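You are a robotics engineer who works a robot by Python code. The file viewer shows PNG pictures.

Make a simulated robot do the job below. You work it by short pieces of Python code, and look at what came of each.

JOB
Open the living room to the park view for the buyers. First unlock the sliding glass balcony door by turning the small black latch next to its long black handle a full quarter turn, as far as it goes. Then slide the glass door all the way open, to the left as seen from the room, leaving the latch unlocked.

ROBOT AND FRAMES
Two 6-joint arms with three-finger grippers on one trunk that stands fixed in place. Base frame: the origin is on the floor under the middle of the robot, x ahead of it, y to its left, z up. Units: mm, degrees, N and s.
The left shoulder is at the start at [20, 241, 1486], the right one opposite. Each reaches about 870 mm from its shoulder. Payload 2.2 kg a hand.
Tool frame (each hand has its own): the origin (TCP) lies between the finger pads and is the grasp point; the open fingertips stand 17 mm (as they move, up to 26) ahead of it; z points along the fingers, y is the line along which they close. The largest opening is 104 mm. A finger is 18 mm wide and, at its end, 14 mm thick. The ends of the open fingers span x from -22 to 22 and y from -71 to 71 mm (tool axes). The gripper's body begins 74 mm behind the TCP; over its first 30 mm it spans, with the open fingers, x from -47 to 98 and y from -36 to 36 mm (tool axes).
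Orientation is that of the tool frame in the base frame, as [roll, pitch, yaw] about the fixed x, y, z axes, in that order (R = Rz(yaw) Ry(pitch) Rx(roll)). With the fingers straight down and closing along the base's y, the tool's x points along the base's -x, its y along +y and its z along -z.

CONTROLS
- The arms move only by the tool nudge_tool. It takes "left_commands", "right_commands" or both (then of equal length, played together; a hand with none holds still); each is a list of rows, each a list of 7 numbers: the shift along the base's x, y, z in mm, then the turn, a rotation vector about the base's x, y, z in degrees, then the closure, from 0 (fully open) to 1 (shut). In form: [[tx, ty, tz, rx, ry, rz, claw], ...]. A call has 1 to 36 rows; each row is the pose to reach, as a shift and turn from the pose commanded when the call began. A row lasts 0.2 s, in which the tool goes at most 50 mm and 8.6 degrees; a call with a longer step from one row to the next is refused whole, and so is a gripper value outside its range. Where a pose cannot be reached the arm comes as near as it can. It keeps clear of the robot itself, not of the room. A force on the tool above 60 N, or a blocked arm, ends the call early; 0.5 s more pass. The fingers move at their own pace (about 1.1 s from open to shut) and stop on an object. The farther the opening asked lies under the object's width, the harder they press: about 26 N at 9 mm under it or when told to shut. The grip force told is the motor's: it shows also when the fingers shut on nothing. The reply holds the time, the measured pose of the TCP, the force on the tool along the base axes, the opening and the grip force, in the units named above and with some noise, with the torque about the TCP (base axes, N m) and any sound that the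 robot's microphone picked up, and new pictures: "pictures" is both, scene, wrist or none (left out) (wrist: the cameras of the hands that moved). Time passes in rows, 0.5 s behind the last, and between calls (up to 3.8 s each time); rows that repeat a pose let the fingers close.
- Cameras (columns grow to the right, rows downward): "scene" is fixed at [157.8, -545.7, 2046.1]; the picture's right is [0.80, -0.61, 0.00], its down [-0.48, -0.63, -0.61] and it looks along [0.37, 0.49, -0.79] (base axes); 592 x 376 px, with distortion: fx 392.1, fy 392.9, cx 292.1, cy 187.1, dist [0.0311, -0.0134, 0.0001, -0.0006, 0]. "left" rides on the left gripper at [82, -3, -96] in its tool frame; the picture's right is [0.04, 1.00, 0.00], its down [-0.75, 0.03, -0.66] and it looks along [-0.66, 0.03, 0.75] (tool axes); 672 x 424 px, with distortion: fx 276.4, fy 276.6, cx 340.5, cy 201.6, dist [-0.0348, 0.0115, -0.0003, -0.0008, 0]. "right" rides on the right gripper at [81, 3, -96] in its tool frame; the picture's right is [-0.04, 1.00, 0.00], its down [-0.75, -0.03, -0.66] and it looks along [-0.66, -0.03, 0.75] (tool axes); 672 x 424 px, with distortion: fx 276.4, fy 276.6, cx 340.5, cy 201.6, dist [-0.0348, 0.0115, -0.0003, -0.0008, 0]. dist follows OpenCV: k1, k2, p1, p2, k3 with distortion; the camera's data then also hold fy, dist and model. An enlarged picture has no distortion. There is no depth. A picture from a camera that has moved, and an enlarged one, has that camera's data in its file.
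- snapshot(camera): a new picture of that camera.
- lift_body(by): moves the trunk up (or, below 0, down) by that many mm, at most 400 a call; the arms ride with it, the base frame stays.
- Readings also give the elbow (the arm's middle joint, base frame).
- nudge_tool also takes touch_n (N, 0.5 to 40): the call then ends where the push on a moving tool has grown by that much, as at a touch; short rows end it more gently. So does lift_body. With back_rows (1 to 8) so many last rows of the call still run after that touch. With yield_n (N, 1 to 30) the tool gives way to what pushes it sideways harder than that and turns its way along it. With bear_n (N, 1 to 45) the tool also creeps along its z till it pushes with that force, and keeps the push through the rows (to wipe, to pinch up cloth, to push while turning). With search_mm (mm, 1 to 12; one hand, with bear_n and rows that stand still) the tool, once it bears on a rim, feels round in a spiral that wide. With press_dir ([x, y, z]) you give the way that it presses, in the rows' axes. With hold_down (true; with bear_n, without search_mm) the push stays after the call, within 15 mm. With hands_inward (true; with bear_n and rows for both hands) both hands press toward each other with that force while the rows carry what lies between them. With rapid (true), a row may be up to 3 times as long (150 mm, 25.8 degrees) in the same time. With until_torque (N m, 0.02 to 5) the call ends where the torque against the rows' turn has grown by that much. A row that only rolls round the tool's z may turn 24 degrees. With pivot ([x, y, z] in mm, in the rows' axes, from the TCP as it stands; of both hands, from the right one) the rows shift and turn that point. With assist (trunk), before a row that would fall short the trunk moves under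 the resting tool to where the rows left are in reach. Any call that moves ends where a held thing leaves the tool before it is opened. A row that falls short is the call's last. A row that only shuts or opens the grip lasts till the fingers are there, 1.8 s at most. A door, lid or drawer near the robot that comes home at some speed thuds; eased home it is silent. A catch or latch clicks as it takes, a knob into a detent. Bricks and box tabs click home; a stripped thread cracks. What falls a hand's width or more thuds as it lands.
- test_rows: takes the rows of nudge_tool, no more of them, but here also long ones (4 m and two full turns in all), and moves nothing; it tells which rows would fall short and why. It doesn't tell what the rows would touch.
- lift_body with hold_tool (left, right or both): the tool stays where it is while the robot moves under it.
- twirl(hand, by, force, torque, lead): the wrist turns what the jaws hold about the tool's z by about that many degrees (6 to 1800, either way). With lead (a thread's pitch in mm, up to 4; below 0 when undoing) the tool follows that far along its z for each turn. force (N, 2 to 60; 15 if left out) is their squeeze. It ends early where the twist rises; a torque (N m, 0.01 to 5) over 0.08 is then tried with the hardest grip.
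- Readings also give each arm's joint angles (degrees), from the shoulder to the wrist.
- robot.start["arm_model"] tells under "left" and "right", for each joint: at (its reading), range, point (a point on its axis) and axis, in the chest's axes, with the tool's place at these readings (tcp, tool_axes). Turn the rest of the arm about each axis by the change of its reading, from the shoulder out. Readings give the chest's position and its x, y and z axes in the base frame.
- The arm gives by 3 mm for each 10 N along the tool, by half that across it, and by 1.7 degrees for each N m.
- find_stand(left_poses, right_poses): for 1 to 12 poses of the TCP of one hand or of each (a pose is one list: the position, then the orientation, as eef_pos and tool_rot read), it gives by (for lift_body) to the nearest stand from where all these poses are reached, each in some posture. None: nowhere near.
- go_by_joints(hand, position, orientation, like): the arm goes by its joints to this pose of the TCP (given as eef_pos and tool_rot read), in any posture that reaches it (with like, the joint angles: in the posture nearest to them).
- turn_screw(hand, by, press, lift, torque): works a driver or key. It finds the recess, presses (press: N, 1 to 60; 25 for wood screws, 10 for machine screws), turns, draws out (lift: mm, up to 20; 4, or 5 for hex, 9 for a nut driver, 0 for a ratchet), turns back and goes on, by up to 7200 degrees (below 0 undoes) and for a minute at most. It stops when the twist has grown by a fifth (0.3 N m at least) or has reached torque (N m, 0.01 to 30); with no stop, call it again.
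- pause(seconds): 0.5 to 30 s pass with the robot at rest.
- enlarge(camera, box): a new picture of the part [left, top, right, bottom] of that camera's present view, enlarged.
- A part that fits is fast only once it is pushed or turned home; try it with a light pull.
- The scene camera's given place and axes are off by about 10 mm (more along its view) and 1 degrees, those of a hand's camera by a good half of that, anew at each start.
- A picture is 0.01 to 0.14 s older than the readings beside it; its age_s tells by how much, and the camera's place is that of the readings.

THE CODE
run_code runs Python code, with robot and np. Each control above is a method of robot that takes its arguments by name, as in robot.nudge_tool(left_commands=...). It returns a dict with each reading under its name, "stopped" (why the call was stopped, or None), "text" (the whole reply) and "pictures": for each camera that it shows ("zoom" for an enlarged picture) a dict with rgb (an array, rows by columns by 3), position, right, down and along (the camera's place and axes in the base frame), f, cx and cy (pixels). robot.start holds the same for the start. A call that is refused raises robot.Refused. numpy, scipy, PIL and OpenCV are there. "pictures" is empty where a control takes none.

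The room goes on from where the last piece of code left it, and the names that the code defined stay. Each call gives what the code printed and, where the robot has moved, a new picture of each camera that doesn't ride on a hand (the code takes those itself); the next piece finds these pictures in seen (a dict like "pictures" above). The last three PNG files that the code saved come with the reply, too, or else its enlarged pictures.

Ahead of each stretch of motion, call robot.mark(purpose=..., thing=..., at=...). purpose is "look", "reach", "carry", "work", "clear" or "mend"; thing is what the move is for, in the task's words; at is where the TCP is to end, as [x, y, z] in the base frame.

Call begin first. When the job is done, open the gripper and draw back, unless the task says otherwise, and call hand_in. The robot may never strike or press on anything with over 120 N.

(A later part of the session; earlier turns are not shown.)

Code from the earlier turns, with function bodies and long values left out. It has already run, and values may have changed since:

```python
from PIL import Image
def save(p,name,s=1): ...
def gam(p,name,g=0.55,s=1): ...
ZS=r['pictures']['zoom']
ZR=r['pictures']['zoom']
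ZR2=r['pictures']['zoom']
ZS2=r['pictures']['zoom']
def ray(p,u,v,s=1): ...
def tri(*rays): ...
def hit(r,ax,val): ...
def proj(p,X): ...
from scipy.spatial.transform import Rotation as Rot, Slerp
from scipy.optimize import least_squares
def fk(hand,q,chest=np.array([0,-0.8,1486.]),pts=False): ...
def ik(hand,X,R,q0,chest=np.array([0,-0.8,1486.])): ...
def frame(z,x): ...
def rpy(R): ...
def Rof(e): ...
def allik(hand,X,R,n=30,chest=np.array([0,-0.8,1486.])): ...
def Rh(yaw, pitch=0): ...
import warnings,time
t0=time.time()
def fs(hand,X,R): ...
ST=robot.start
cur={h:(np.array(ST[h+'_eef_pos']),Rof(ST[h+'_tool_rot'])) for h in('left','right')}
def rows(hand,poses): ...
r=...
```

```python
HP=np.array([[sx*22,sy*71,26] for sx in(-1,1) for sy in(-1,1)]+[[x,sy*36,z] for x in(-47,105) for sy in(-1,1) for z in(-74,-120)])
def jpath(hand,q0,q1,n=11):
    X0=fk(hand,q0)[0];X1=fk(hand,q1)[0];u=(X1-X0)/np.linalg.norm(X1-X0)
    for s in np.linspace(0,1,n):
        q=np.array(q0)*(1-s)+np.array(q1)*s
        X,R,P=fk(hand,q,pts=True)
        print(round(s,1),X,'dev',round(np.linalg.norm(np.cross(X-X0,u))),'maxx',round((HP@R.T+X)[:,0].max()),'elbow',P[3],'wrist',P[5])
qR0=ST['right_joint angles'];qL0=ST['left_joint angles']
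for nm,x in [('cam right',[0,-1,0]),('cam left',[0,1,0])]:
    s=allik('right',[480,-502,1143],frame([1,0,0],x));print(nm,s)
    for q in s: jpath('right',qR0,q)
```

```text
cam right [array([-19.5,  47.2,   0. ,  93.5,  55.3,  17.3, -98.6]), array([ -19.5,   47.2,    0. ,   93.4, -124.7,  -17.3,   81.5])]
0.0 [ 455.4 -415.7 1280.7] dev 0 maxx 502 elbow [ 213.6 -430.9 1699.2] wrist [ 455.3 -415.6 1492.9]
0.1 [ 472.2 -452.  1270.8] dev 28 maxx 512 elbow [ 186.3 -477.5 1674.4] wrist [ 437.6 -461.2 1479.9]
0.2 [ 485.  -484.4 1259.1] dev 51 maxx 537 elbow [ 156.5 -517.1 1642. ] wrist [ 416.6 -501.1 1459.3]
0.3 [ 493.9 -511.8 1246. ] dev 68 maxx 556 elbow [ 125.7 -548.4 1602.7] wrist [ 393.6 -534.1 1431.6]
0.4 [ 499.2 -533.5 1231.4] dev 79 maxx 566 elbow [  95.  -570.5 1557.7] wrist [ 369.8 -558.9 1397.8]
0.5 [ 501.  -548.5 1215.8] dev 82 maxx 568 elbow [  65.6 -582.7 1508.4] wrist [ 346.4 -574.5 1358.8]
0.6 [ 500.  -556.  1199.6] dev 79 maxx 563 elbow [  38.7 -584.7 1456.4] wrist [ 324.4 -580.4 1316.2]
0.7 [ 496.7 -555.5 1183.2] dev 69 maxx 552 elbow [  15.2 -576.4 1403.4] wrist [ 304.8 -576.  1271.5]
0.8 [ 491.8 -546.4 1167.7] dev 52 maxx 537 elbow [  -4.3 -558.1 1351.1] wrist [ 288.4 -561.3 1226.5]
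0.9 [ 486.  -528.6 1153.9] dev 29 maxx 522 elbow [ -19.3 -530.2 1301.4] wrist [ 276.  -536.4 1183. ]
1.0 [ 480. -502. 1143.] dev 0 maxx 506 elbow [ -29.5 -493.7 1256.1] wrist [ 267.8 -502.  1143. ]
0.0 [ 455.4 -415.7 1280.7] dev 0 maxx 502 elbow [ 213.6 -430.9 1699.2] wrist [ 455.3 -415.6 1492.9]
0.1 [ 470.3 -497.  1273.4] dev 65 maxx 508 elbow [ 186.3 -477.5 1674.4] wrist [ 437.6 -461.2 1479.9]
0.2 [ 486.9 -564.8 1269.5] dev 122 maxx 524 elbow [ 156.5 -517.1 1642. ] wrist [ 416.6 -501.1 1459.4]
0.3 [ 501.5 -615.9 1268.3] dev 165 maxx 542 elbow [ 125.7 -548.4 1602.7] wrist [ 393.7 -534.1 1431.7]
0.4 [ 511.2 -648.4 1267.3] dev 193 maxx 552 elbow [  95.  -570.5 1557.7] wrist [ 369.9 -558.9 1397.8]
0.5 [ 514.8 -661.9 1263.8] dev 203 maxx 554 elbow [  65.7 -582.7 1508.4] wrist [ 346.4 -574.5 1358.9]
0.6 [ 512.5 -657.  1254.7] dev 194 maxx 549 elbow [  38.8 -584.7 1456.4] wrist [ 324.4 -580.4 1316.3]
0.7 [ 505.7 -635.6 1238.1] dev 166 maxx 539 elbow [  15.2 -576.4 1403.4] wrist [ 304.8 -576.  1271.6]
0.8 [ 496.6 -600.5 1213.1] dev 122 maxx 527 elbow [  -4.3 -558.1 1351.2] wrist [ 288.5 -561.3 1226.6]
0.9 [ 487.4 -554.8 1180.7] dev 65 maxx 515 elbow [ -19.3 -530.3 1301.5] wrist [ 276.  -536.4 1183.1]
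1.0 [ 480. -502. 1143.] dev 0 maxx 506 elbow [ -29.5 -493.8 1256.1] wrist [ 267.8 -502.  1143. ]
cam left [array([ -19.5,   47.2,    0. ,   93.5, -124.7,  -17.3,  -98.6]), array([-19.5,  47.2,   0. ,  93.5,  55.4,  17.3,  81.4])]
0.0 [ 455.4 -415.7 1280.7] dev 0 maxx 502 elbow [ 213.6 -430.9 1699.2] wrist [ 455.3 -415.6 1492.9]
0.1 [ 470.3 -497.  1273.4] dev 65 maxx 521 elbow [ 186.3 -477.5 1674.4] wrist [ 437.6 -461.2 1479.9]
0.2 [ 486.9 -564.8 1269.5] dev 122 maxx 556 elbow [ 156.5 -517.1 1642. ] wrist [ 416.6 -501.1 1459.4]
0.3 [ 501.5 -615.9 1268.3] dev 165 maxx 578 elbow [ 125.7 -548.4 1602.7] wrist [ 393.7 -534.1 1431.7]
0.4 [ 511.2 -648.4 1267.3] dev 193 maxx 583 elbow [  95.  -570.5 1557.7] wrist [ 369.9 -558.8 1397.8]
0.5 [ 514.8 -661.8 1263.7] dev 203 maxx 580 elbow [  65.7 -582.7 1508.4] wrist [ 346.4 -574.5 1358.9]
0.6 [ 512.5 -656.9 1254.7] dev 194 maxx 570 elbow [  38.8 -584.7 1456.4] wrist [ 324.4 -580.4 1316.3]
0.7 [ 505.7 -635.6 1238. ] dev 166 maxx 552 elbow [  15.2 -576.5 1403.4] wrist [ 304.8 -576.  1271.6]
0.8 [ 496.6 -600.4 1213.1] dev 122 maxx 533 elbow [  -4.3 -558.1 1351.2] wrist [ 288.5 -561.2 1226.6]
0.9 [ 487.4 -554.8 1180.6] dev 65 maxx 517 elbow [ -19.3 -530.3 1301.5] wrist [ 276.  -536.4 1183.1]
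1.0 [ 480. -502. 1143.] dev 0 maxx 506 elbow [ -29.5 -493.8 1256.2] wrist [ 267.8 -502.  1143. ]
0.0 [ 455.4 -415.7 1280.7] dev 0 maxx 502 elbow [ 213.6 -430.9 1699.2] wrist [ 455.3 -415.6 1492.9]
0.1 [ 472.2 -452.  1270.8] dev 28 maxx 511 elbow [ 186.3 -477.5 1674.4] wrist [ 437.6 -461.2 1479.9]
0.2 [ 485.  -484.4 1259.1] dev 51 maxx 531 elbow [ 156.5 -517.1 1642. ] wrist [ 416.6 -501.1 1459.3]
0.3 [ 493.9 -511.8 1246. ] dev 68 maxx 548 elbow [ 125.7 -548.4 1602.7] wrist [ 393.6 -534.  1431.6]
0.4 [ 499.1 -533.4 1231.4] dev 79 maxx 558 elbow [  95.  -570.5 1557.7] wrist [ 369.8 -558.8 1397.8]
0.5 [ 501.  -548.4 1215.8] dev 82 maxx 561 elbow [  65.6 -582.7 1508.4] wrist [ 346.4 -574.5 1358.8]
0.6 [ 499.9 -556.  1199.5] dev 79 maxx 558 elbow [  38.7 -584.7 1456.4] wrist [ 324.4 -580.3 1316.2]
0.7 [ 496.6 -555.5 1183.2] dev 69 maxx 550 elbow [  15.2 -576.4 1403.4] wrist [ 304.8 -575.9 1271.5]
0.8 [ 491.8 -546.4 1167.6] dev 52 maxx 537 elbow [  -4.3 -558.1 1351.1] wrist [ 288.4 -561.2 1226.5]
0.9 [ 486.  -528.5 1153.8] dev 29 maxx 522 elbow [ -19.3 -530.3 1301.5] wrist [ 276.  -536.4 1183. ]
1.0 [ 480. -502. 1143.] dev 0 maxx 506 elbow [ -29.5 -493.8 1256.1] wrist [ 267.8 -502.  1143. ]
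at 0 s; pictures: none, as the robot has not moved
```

```python
def Rg(yaw,pitch=0,top=False):
    return Rot.from_euler('z',yaw,degrees=True).as_matrix()@Rot.from_euler('y',pitch,degrees=True).as_matrix()@frame([1,0,0],[0,0,1 if top else -1])
for z in [1110,1165,1220]:
  for pitch in [-20,0,20]:
    out=[]
    for yaw in [30,40,50,60]:
        last=None
        for y in range(-150,101,10):
            b=fs('right',[570,y,z],Rg(yaw,pitch))
            if b==0: last=y
            elif last is not None: break
        out.append((yaw,last))
    print(z,pitch,out)
```

```text
1110 -20 [(30, -70), (40, -40), (50, -10), (60, None)]
1110 0 [(30, -80), (40, -40), (50, None), (60, None)]
1110 20 [(30, -90), (40, -60), (50, -30), (60, None)]
1165 -20 [(30, -80), (40, -50), (50, None), (60, None)]
1165 0 [(30, -90), (40, -50), (50, -20), (60, None)]
1165 20 [(30, -100), (40, -70), (50, -40), (60, -10)]
1220 -20 [(30, -90), (40, -60), (50, -30), (60, None)]
1220 0 [(30, -90), (40, -60), (50, -30), (60, 0)]
1220 20 [(30, -110), (40, -80), (50, -50), (60, -20)]
at 0 s; pictures: scene
```

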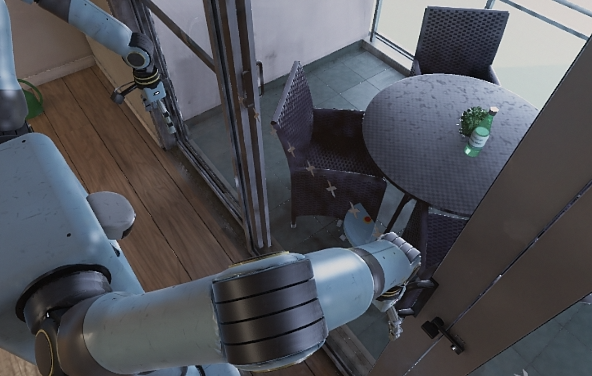

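```python
def upd(r,show=True):
    global last
    last=r
    if show: print(r['text'])
R_l0=frame([1,0,0],[0,1,0])
Xp=np.array([475,-502,1143.])
q,e=ik('right',Xp,R_l0,[-19.5,47.2,0,93.5,55.4,17.3,81.4]);print(q,e,rpy(R_l0))
robot.mark(purpose='reach',thing='small black latch',at=[563,-502,1143])
r=robot.go_by_joints(hand='right',position=Xp.tolist(),orientation=rpy(R_l0).tolist(),like=q.tolist());upd(r)
cur['right']=(Xp,R_l0)
R1=robot.snapshot(camera='right')['pictures']['right'];gam(R1,'r.png',0.6,2)
```

```text
[-20.6  47.8   0.   94.1  57.1  18.1  80.1] 4.3210880868156767e-13 [90.  0. 90.]
time: 3.7
left_eef_pos: [364.9, 366.1, 1277.7]
left_tool_rot: [-179.9, 0.0, 179.8]
left_wrist_force: [0.4, -0.3, -0.7]
left_torque: [0.0, -0.01, -0.03]
left_grip_width: 103.7
left_grasp_force: 0.1
left_joint angles: [-24.5, 139.6, 0.0, 123.5, 120.6, -43.2, 31.4]
left_elbow: [157.1, 464.8, 1712.4]
right_eef_pos: [475.2, -502.8, 1141.8]
right_tool_rot: [90.1, -0.3, 90.1]
right_wrist_force: [0.0, 0.2, -0.3]
right_torque: [0.02, -0.01, 0.02]
right_grip_width: 104.0
right_grasp_force: 0.0
right_joint angles: [-20.7, 48.0, 0.0, 94.0, 56.8, 18.3, 80.8]
right_elbow: [-30.4, -497.0, 1259.1]
trunk travel left (down, up): [-678.0, 64.0]
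chest position: [-0.4, -0.9, 1486.1]
chest axes: [[1.0, 0.0, -0.0012], [0.0, 1.0, 0.0001], [0.0012, -0.0001, 1.0]]
at 4 s; pictures: scene, r.png
```

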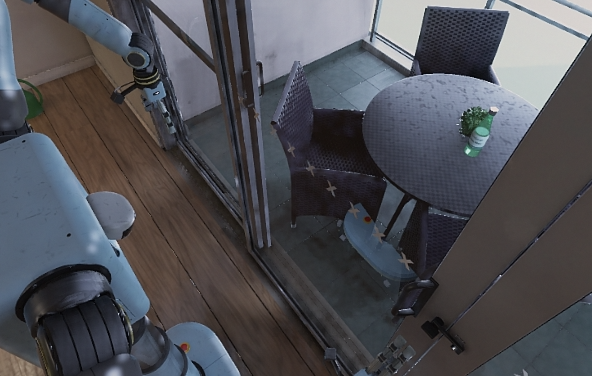

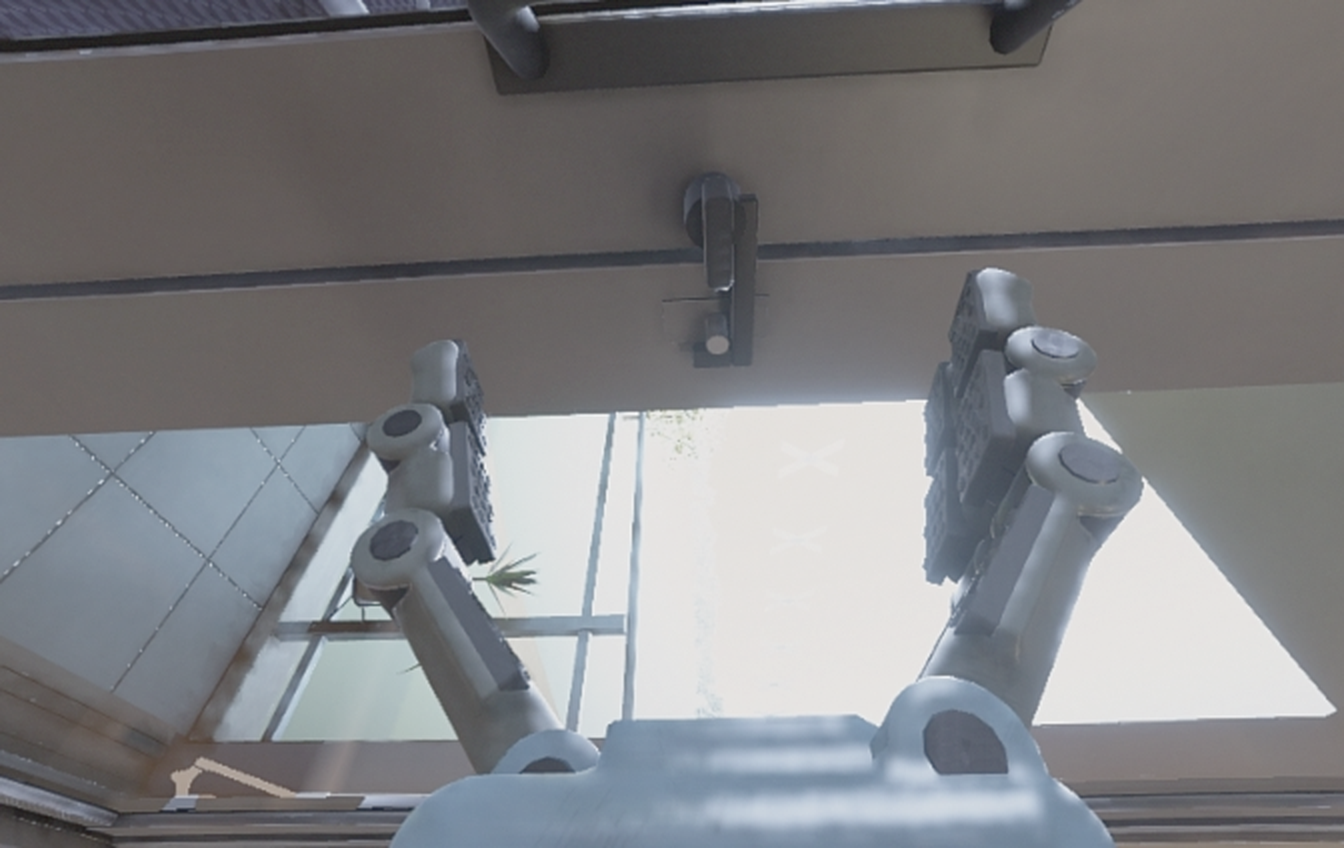

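```python
ZA=robot.enlarge(camera='right',box=[320,78,400,190])['pictures']['zoom'];gam(ZA,'za.png',0.5,2)
ZS3=robot.enlarge(camera='scene',box=[360,270,480,376])['pictures']['zoom'];gam(ZS3,'zs3.png',0.5,2)
gam(ZR2,'zr2.png',0.5,2)
print({k:v for k,v in ZA.items() if k!='rgb'})
```

```text
{'position': array([ 379.2, -420.4, 1145. ]), 'right': array([ 0., -0.,  1.]), 'down': array([-0.7, -0.8, -0. ]), 'along': array([ 0.8, -0.7, -0. ]), 'f': 1033.6, 'cx': 262.1, 'cy': 465.6, 'age_s': 0.026}
at 4 s; pictures: za.png, zs3.png, zr2.png
```

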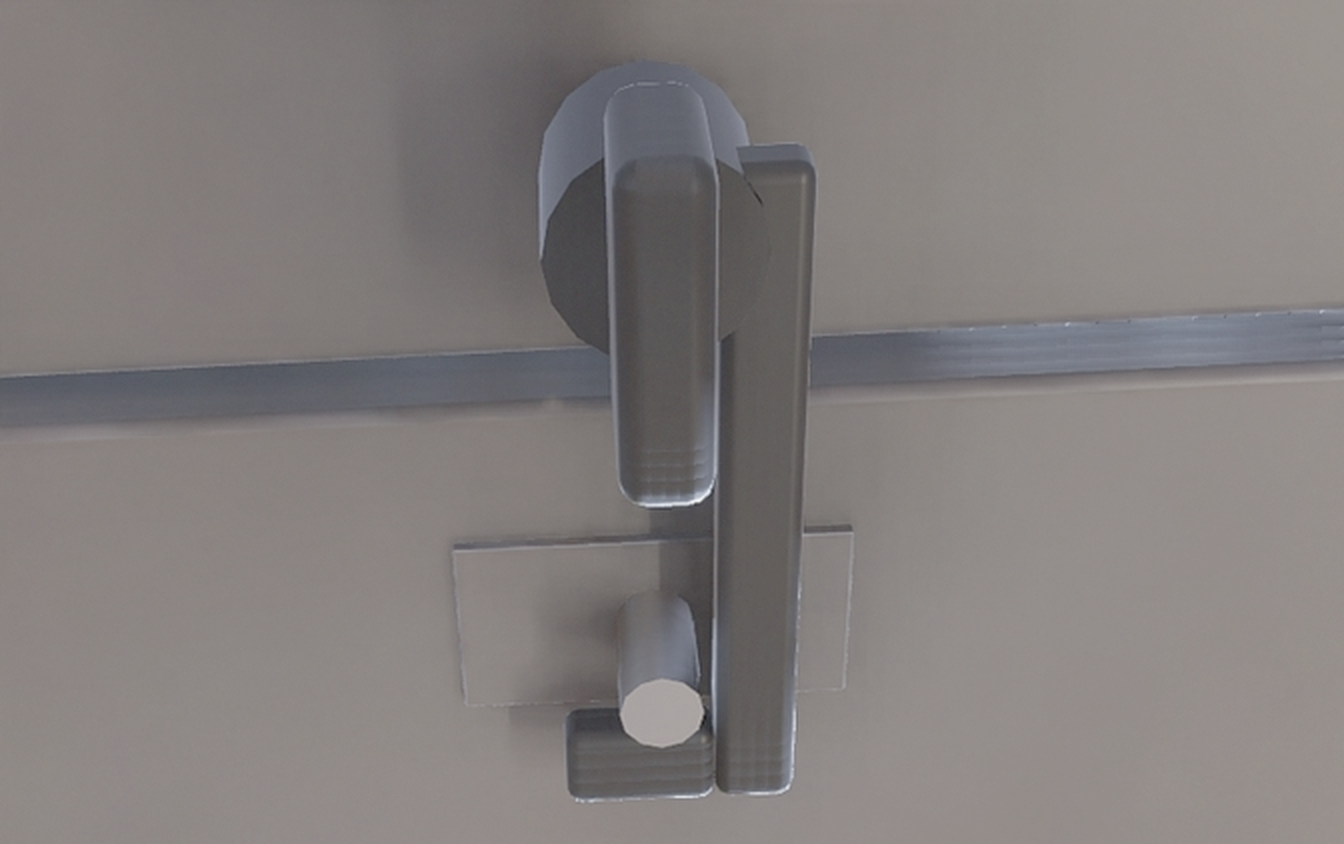

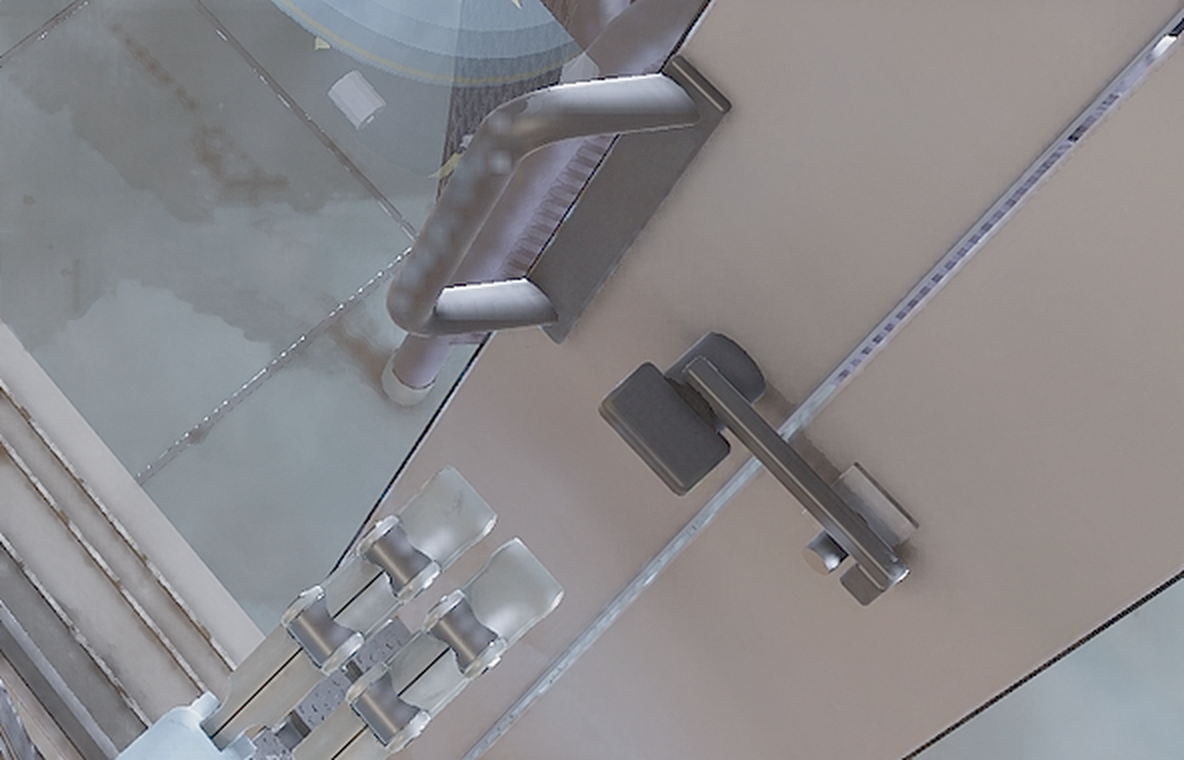

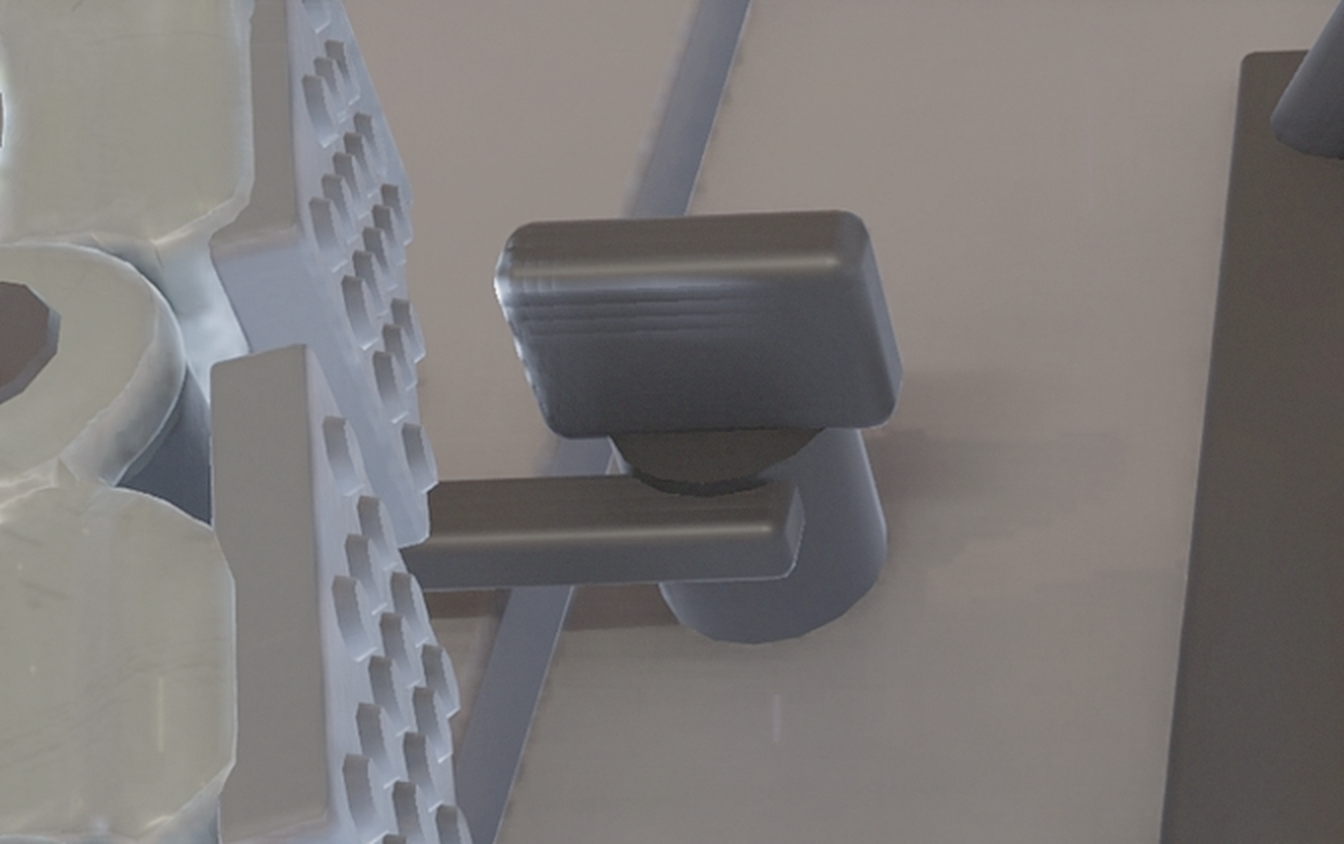

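```python
from PIL import ImageDraw
def pose(r,h): return np.array(r[h+'_eef_pos']),Rof(r[h+'_tool_rot'])
T0=pose(ST,'right');T1=pose(last,'right')
ZF1=robot.enlarge(camera='right',box=[180,160,270,290])['pictures']['zoom']
ZF2=robot.enlarge(camera='right',box=[450,125,560,295])['pictures']['zoom']
def over(p,name,pts,s=2,g=0.6):
    gam(p,name,g,s);im=Image.open(name);d=ImageDraw.Draw(im)
    for X in pts:
        u,v=(proj(p,X)+.5)*s-.5;d.ellipse([u-4,v-4,u+4,v+4],outline=(255,0,0))
    im.save(name)
tp=[T1[0]+T1[1]@np.array(v) for v in [(9,-52,17),(-9,-52,17),(22,52,17),(4,52,17),(-4,52,17),(-22,52,17)]]
over(ZF1,'f1.png',tp);over(ZF2,'f2.png',tp)
over(ZS3,'zs3.png',tp+[T1[0]+T1[1]@np.array(v) for v in [(22,66,17),(4,66,17),(-4,66,17),(-22,66,17)]])
```

```text
at 4 s; pictures: f1.png, f2.png, zs3.png
```

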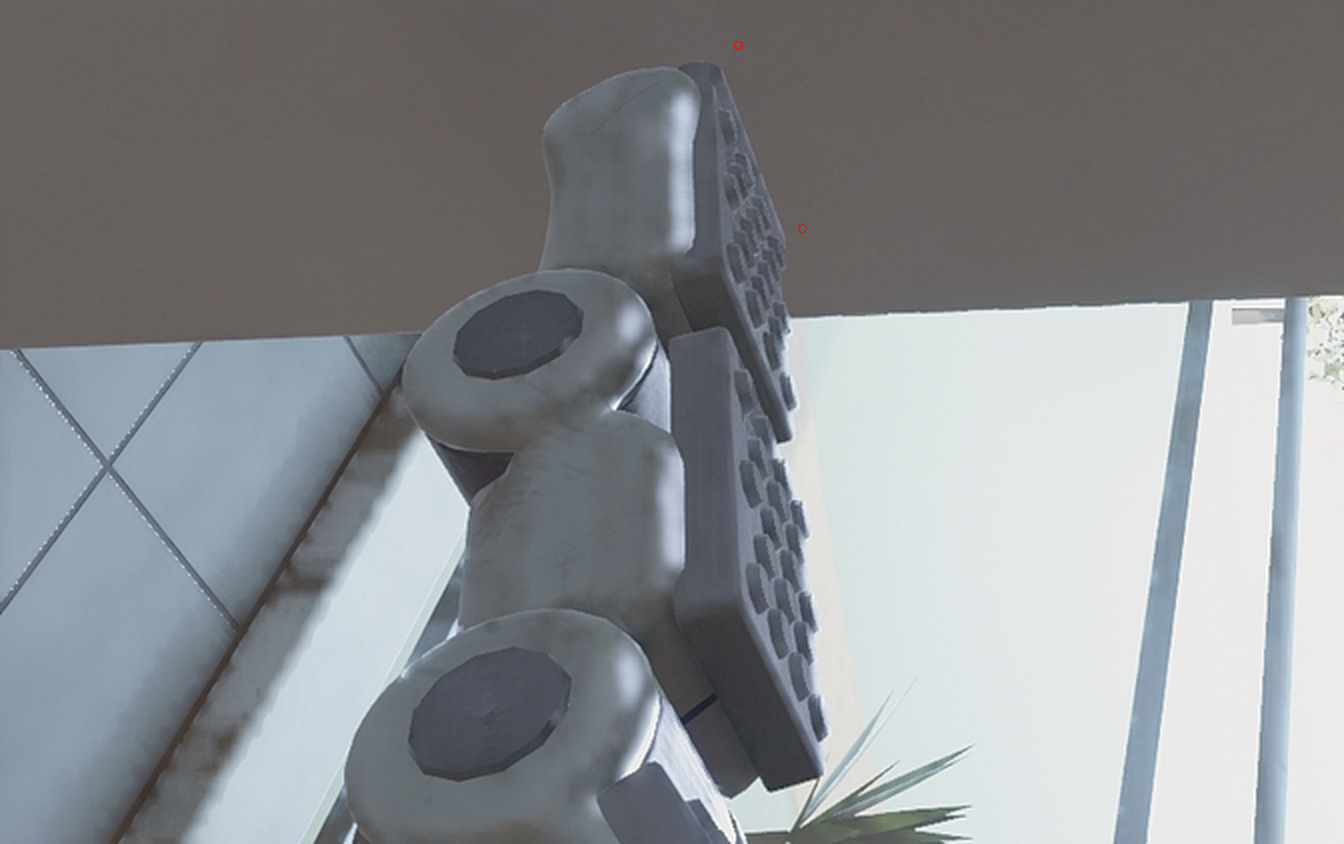

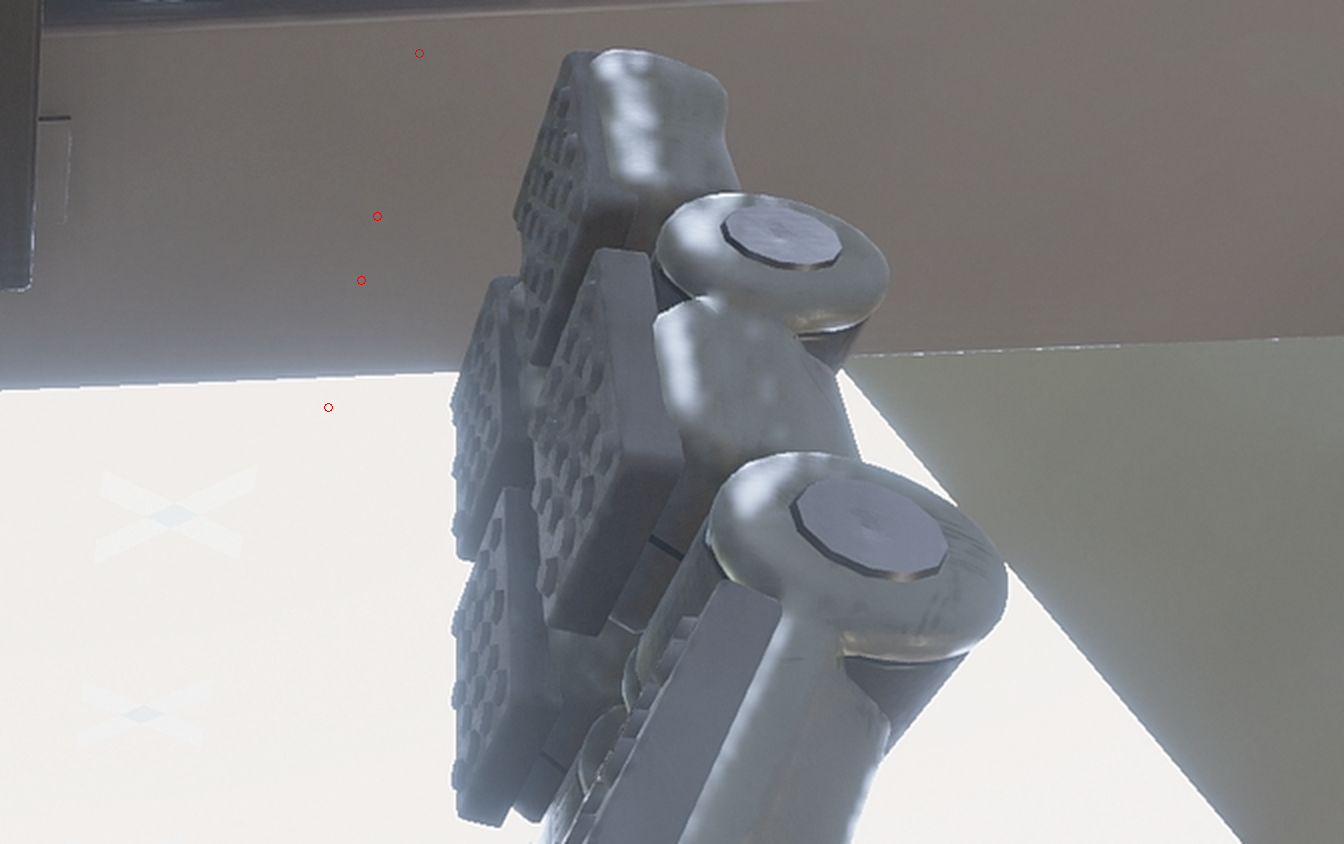

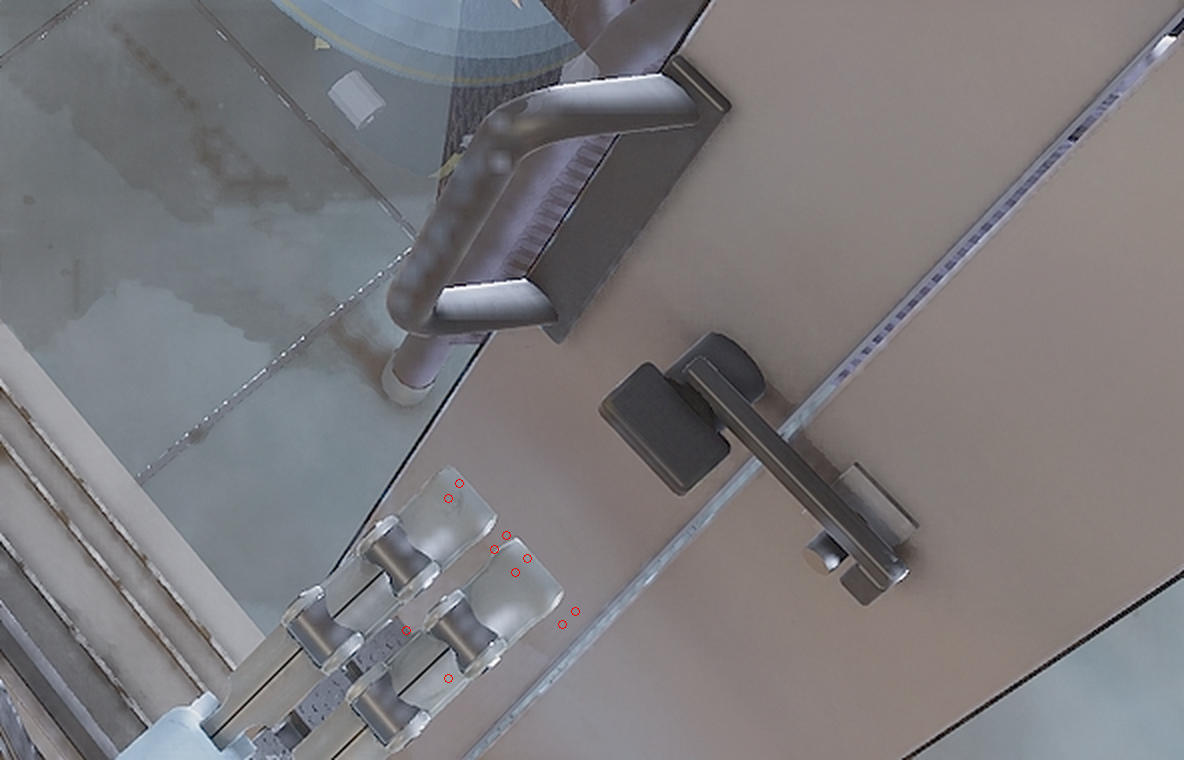

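```python
def corr(p,par,T=None):
    # par: shift(3) mm, rotvec(3) deg ; in tool axes for a hand camera
    Rt=np.eye(3) if T is None else T[1]
    dR=Rot.from_rotvec(Rt@np.array(par[3:6]),degrees=True).as_matrix()
    q=dict(p);q['position']=np.array(p['position'])+Rt@np.array(par[:3])
    for k in('right','down','along'): q[k]=dR@np.array(p[k])
    return q
obs={
 'ptr':[(ZS,None,583,155),(ZR,T0,682,782),(R1,T1,1040,65)],
 'pbr':[(ZS,None,403,402),(ZR2,T0,1242,53),(R1,T1,498,94)],
 'padc':[(ZS2,None,359,367),(ZR2,T0,675,240),(ZA,T1,665,350)],
 'pin':[(ZS2,None,720,588),(ZA,T1,662,712)],
 'stl':[(ZS2,None,793,394),(ZA,T1,852,531)],
 'str':[(ZS2,None,919,523),(ZA,T1,845,687)],
 'bar':[(ZS2,None,455,198),(ZR2,T0,785,535),(ZA,T1,812,166)],
}
fobs=[(ZF1,(9,-1),722,64),(ZF1,(-9,-1),788,245),(ZF2,(22,1),566,52),(ZF2,(4,1),512,215),(ZF2,(-4,1),492,277),(ZF2,(-22,1),450,405)]
sobs=[(ZS3,(22,66,17),450,462),(ZS3,(4,66,17),499,519),(ZS3,(-4,66,17),517,535),(ZS3,(-22,66,17),566,593)]
names=list(obs)
vert=[(R1,T1,(0,287),(1343,221)),(R1,T1,(0,437),(1343,382)),(ZS,None,(897,759),(1183,566)),(ZS,None,(90,759),(585,0)),(ZR,T0,(822,0),(797,843)),(ZR,T0,(345,0),(0,585))]
def res(v):
    ps,ph,w=v[:6],v[6:12],v[12];out=[ps[:3]/7,ps[3:]/.7,ph[:3]/4,ph[3:]/.4,[(w-57)/2]]
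    for i,n in enumerate(names):
        X=v[13+3*i:16+3*i]
        for p,T,a,b in obs[n]:
            o,d=ray(corr(p,ps if T is None else ph,T),a,b,2);out.append(np.cross(X-o,d)/0.8)
    for p,(x,sy),a,b in fobs:
        o,d=ray(corr(p,ph,T1),a,b,2);out.append(np.cross(T1[0]+T1[1]@np.array([x,sy*w,17])-o,d)/0.8)
    for p,x,a,b in sobs:
        o,d=ray(corr(p,ps),a,b,2);out.append(np.cross(T1[0]+T1[1]@np.array(x)-o,d)/1.5)
    for p,T,a,b in vert:
        c=corr(p,ps if T is None else ph,T);n=np.cross(ray(c,*a,2)[1],ray(c,*b,2)[1]);n/=np.linalg.norm(n);out.append([np.degrees(n[2])/0.2])
    return np.concatenate(out)
v0=np.r_[np.zeros(12),57,np.concatenate([tri(*[ray(p,a,b,2) for p,T,a,b in obs[n]])[0] for n in names])]
s=least_squares(res,v0);v=s.x;PS,PH=v[:6],v[6:12]
sd=np.sqrt(np.diag(np.linalg.inv(s.jac.T@s.jac)))
print(PS,PH,v[12],s.cost,np.abs(s.fun).max())
for i,n in enumerate(names): print(n,v0[13+3*i:16+3*i],v[13+3*i:16+3*i],sd[13+3*i:16+3*i])
cS=lambda p:corr(p,PS)
print('hub front centre',tri(ray(corr(ZA,PH,T1),656,255,2),ray(corr(ZR2,PH,T0),714,405,2)))
print('hub top front',tri(ray(corr(ZA,PH,T1),770,250,2),ray(corr(ZR2,PH,T0),705,482,2)))
print('paddle ends',hit(ray(corr(ZA,PH,T1),664,165,2),0,v[19]),hit(ray(corr(ZA,PH,T1),666,507,2),0,v[19]),hit(ray(corr(ZA,PH,T1),609,340,2),0,v[19]),hit(ray(corr(ZA,PH,T1),719,340,2),0,v[19]))
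# handle bar axis: two planes
def plane(p,a,b):
    o,d1=ray(p,*a,2);d2=ray(p,*b,2)[1];n=np.cross(d1,d2);n/=np.linalg.norm(n);return n,n@o
n1,d1=plane(cS(ZS3),(480,182),(426,272));n2,d2=plane(corr(ZR,PH,T0),(860,130),(863,500))
for z in (1090,1160,1230): print(z,np.linalg.solve(np.array([n1[:2],n2[:2]]),[d1-n1[2]*z,d2-n2[2]*z]))
```

```text
[-3.6 -6.1  6.  -0.1  0.   0.5] [ 1.9 -6.3 -0.7 -0.3 -0.   0.4] 59.90980717026872 11.069507689392204 1.5807737010675593
ptr [ 606.3 -458.  1270.9] [ 607.8 -461.6 1268.5] [1.2 0.7 1. ]
pbr [ 605.8 -458.6 1075.3] [ 607.9 -461.5 1069.1] [1.7 0.7 1.3]
padc [ 565.1 -503.8 1153.7] [ 567.3 -508.1 1148.4] [1.  0.7 0.8]
pin [ 581.9 -560.1 1155.3] [ 585.3 -563.2 1148.7] [1.1 1.  0.9]
stl [ 601.4 -548.5 1179.3] [ 604.6 -551.  1173.4] [1.2 1.  0.9]
str [ 600.9 -571.1 1179.6] [ 604.4 -574.2 1173.6] [1.1 1.1 0.9]
bar [ 589.2 -496.  1169.6] [ 591.5 -500.  1164.9] [1.1 0.8 0.8]
hub front centre (array([ 589.5, -508.4, 1148.7]), [0.3, 0.3])
hub top front (array([ 588.4, -507.4, 1160.6]), [0.3, 0.3])
paddle ends [ 567.3 -490.2 1148.5] [ 567.3 -525.4 1148.4] [ 567.3 -506.9 1143. ] [ 567.3 -507.5 1153.7]
1090 [ 567.3 -423. ]
1160 [ 568.1 -423.3]
1230 [ 569.  -423.6]
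at 4 s; pictures: none, as the robot has not moved
```

```python
XL=np.array([560,-508,1148.5])
def Rx(a): return Rot.from_euler('x',a,degrees=True).as_matrix()
base=[(XL,R_l0,.6),(XL,Rx(-95)@R_l0,.6),([520,-508,1148],Rg(0),.6)]
print(robot.test_rows(right_commands=rows('right',base))['text'])
ys=list(range(-160,101,10))
for yaw in [0,30,40,50,60]:
  for z in [1130,1205]:
    P=base+[([520,-423,z],Rg(0),.6),([562,-423,z],Rg(0),.6),([562,-300,z],Rg(yaw/2),0)]+[([562,y,z],Rg(yaw),0) for y in ys]
    t=robot.test_rows(right_commands=rows('right',P))['text']
    import re
    m=re.search(r'row (\d+)',t);k=int(m.group(1)) if m else None
    print(yaw,z,'first short y',P[k-1][0] if k else None,t[t.find('('):][:160])
```

```text
every row is in reach
0 1130 first short y [562, -160, 1130] (row 7: joint 4 at its end (1 is at the shoulder); short by 105.0 mm and 1.0 degrees; no clear posture reaches the last pose from here; with assist the robot lo
0 1205 first short y [562, -300, 1205] (row 6: joint 4 at its end (1 is at the shoulder); short by 103.0 mm and 1.0 degrees; no clear posture reaches the last pose from here; with assist the robot lo
30 1130 first short y [562, -70, 1130] (row 16: the arm would meet the robot's body; short by 7.0 mm and 0.0 degrees; no clear posture reaches the last pose from here; with assist the robot looks for
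30 1205 first short y [562, -300, 1205] (row 6: joint 4 at its end (1 is at the shoulder); short by 118.0 mm and 16.0 degrees; no clear posture reaches the last pose from here; with assist the robot l
40 1130 first short y [562, -40, 1130] (row 19: the arm would meet the robot's body; short by 4.0 mm and 0.0 degrees; no clear posture reaches the last pose from here; with assist the robot looks for
40 1205 first short y [562, -300, 1205] (row 6: joint 4 at its end (1 is at the shoulder); short by 119.0 mm and 21.0 degrees; no clear posture reaches the last pose from here; with assist the robot l
50 1130 first short y [562, -10, 1130] (row 22: the arm would meet the robot's body; short by 3.0 mm and 0.0 degrees; no clear posture reaches the last pose from here; with assist the robot looks for
50 1205 first short y [562, -300, 1205] (row 6: joint 4 at its end (1 is at the shoulder); short by 121.0 mm and 27.0 degrees; no clear posture reaches the last pose from here; with assist the robot l
60 1130 first short y [562, 20, 1130] (row 25: the arm would meet the robot's body; short by 9.0 mm and 0.0 degrees; no clear posture reaches the last pose from here; with assist the robot looks for
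60 1205 first short y [562, -300, 1205] (row 6: joint 4 at its end (1 is at the shoulder); short by 121.0 mm and 32.0 degrees; no clear posture reaches the last pose from here; with assist the robot l
at 4 s; pictures: scene
```

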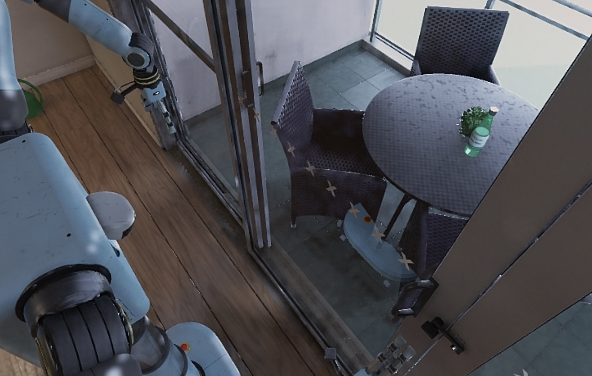

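```python
def ease(s): return s*s*(3-2*s)
def interp(Ra,Rb,s): return (Rot.from_rotvec(Rot.from_matrix(Rb@Ra.T).as_rotvec()*s).as_matrix())@Ra
def go(hand,poses,show=False,**kw):
    r=robot.nudge_tool(**{hand+'_commands':rows(hand,poses)},**kw);upd(r,show)
    cur[hand]=(np.array(poses[-1][0],float),poses[-1][1]) if not r['stopped'] else pose(r,hand)
    brief(r,hand);return r
def brief(r,h):
    print('t',r['time'],'stopped',r['stopped'],{k[len(h)+1:]:v for k,v in r.items() if k.startswith(h+'_')},{k:v for k,v in r.items() if not k.startswith(('left_','right_','chest axes','trunk')) and k not in('text','pictures','time','stopped')})
X0=cur['right'][0]
P=[]
for i in range(1,7):
    s=i/6
    X=np.array([X0[0]+(XL[0]-X0[0])*ease(s),*(X0[1:]+(XL[1:]-X0[1:])*ease(min(1,s*1.5)))])
    P.append((X,R_l0,0.68*min(1,s*1.6)))
robot.mark(purpose='reach',thing='small black latch',at=XL.tolist())
r=go('right',P,pictures='wrist');T2=pose(r,'right');R2=r['pictures']['right'];gam(R2,'r.png',0.6,2)
ZB=robot.enlarge(camera='right',box=[290,100,440,230])['pictures']['zoom'];gam(ZB,'zb.png',0.5,2)
ZS4=robot.enlarge(camera='scene',box=[380,290,480,376])['pictures']['zoom'];gam(ZS4,'zs4.png',0.5,2)
```

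```text
t 5.4 stopped None {'eef_pos': [560.9, -508.1, 1147.7], 'tool_rot': [89.9, -0.1, 90.1], 'wrist_force': [0.4, 0.2, -0.6], 'torque': [0.03, 0.0, 0.02], 'grip_width': 32.8, 'grasp_force': 0.1, 'joint angles': [-1.7, 39.2, 0.0, 80.8, 5.4, 10.7, 124.0], 'elbow': [40.2, -456.2, 1221.4]} {"right joints allow a turn about the tool's z of": [50.0, -290.0], 'chest position': [-0.4, -0.9, 1486.1]}
at 5 s; pictures: scene, r.png, zb.png, zs4.png
```

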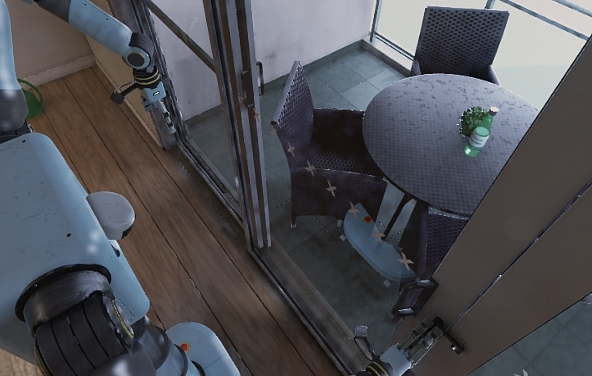

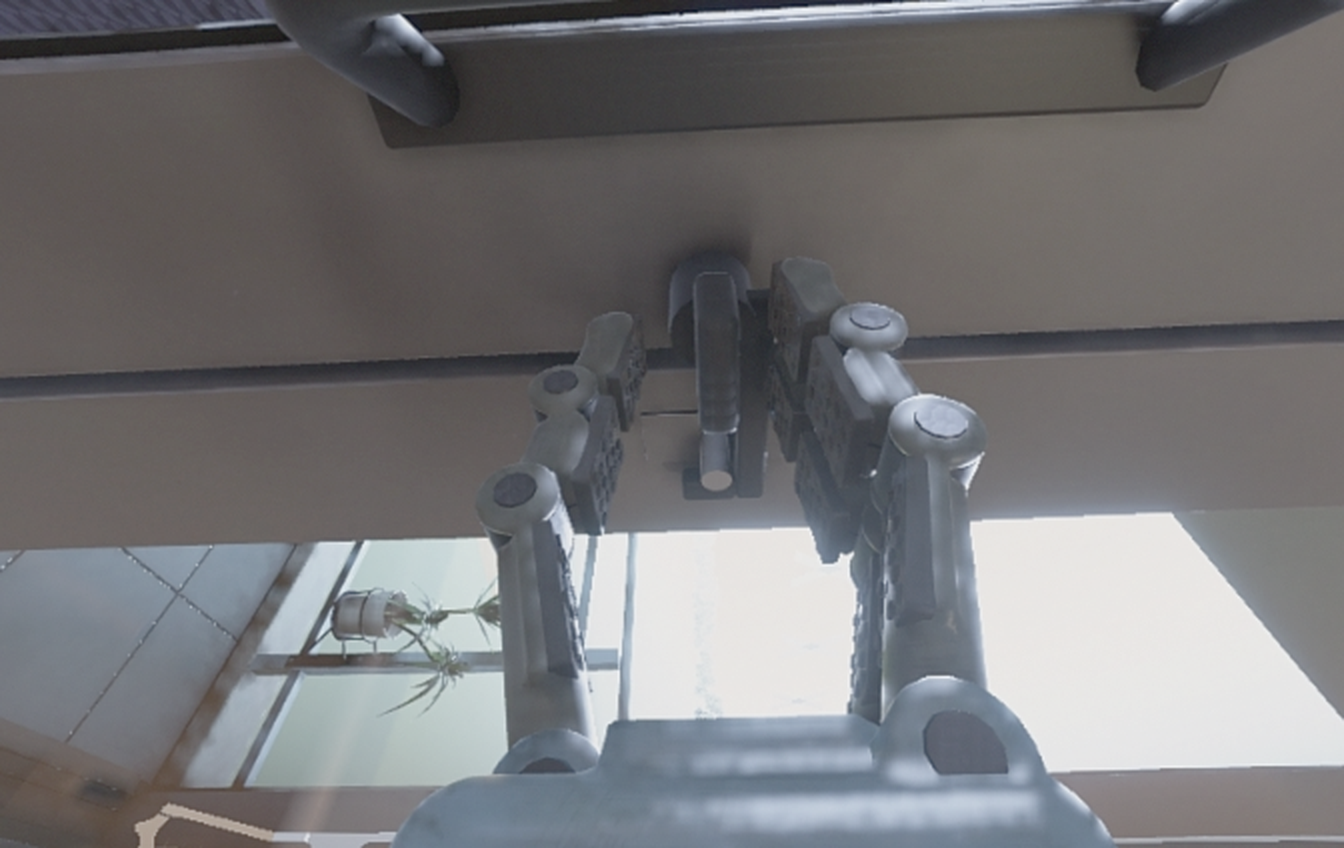

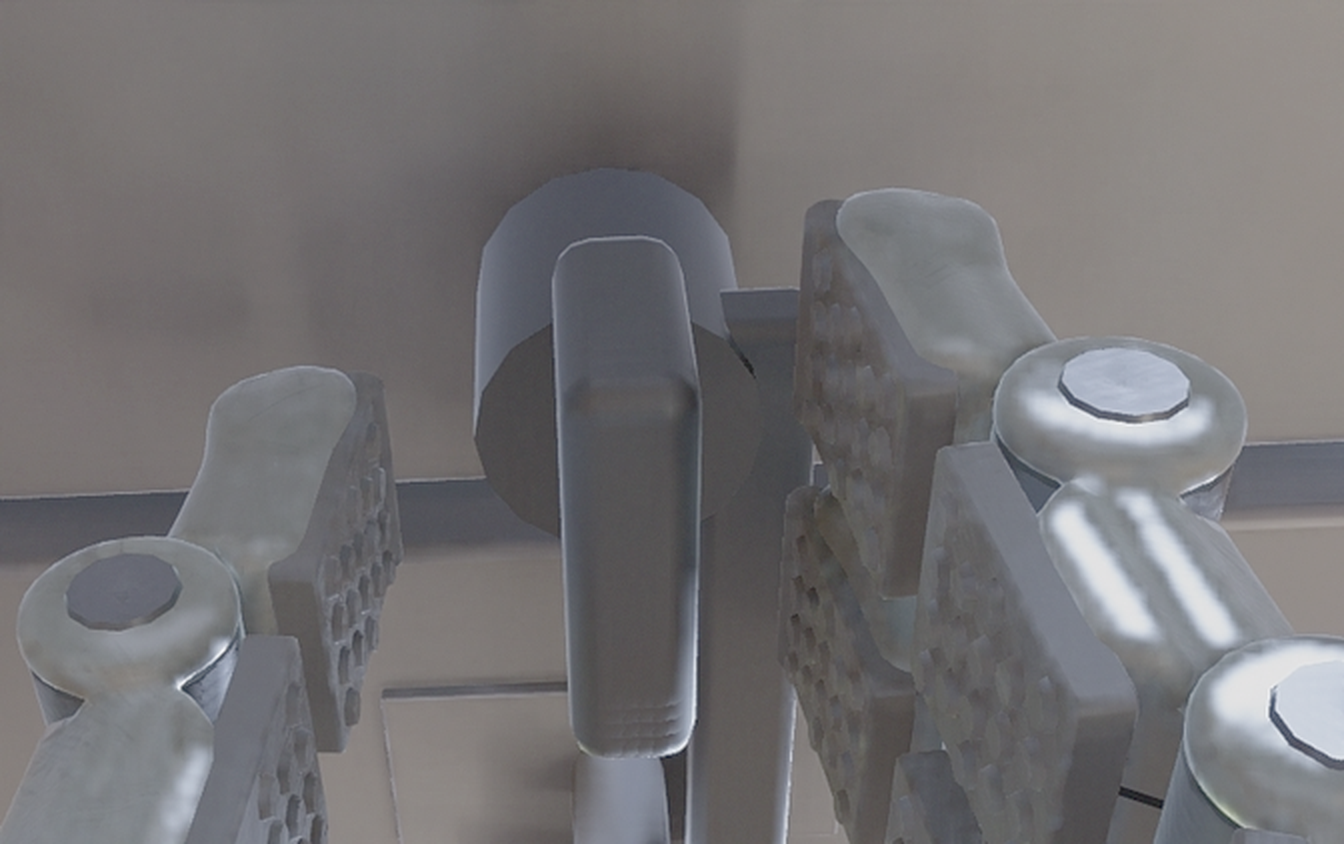

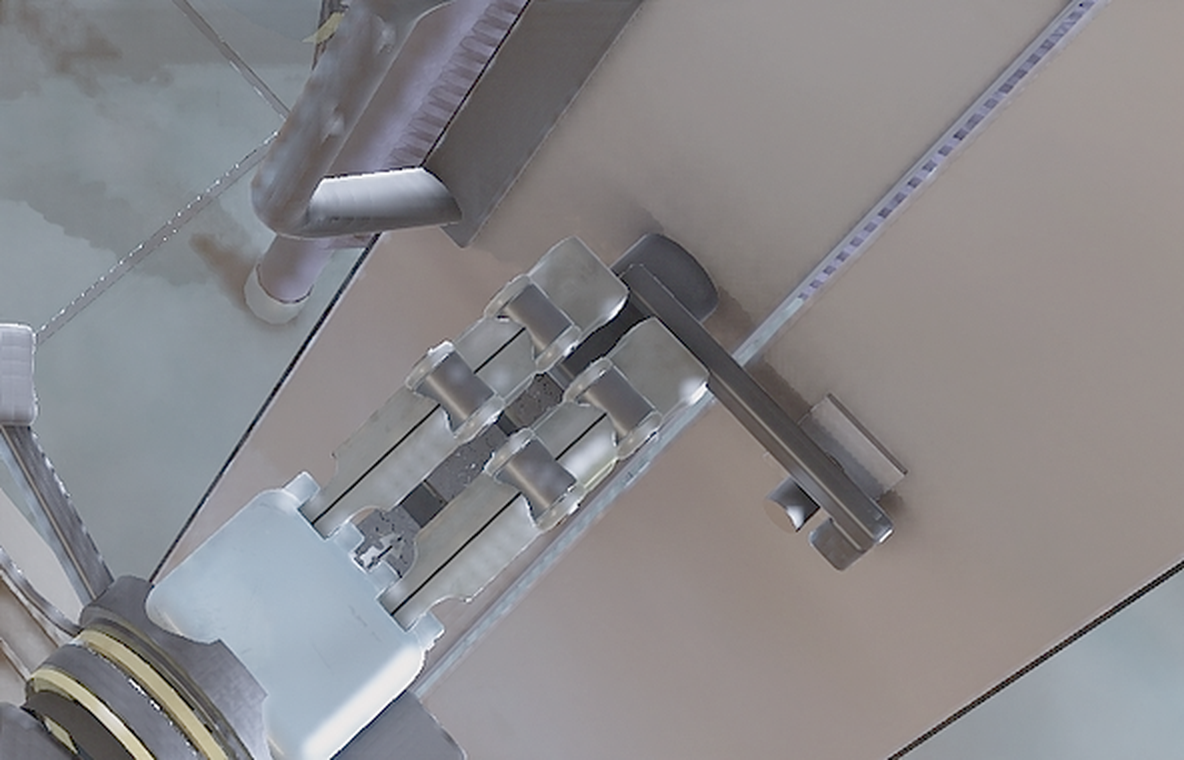

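```python
cb=corr(ZB,PH,T2)
def tool(T,X): return T[1].T@(X-T[0])
hubc=tri(ray(cb,620,430,2),ray(corr(ZA,PH,T1),656,255,2),ray(corr(ZR2,PH,T0),714,405,2));print(hubc,tool(T2,hubc[0]))
pin=tri(ray(corr(R2,PH,T2),715,480,2),ray(corr(ZA,PH,T1),662,712,2),ray(cS(ZS2),720,588,2));print(pin)
print('paddle ends',hit(ray(cb,630,385,2),0,567.3),hit(ray(cb,632,757,2),0,567.3))
for (a,b),x in [((385,376),9),((403,555),-9),((806,203),22),((793,415),4),((787,492),-4),((778,660),-22)]:
    print(x,tool(T2,hit(ray(cb,a,b,2),1,T2[0][1]+x)))
for (a,b),x in [((559,381),10),((514,490),10),((869,317),23),((941,420),23),((529,385),10),((478,495),10),((907,322),23),((986,428),23)]:
    print('knuckle',x,tool(T2,hit(ray(corr(R2,PH,T2),a,b,2),1,T2[0][1]+x)))
```

```text
(array([ 589.2, -508.8, 1148.6]), [0.9, 0.7, 0.2]) [-0.7  0.9 28.3]
(array([ 584.9, -563.5, 1148.3]), [1.2, 0.4, 1.0])
paddle ends [ 567.3 -491.7 1148.2] [ 567.3 -526.7 1148.1]
9 [  8.9 -17.7  21.1]
-9 [ -9.1 -18.   21.9]
22 [22.  13.8 20.8]
4 [ 4.  13.9 20.8]
-4 [-4.  13.9 21.6]
-22 [-22.   14.   21.4]
knuckle 10 [  9.9 -34.   -5.4]
knuckle 10 [ 10.  -36.9 -35.3]
knuckle 23 [23.1 29.1 -5.9]
knuckle 23 [ 23.1  32.4 -35.6]
knuckle 10 [  9.9 -40.3  -6.3]
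knuckle 10 [ 10.  -42.9 -36.1]
knuckle 23 [23.1 35.7 -8.2]
knuckle 23 [ 23.1  38.4 -37.7]
at 5 s; pictures: none, as the robot has not moved
```

```python
XL=np.array([562.5,-508.8,1150.5])
robot.mark(purpose='reach',thing='small black latch',at=XL.tolist())
r=go('right',[(XL,R_l0,0.78),(XL,R_l0,1.0)],pictures='wrist');gam(r['pictures']['right'],'r.png',0.6,2)
```

```text
t 6.7 stopped None {'eef_pos': [562.2, -509.5, 1150.1], 'tool_rot': [90.1, -0.2, 90.2], 'wrist_force': [-0.8, -0.1, 0.8], 'torque': [-0.03, 0.04, 0.04], 'grip_width': 11.2, 'grasp_force': 26.3, 'joint angles': [-1.5, 39.5, 0.0, 81.0, 4.8, 10.3, 124.8], 'elbow': [40.5, -460.5, 1219.9]} {"right joints allow a turn about the tool's z of": [50.0, -300.0], 'chest position': [-0.2, -0.9, 1486.1]}
at 7 s; pictures: scene, r.png
```

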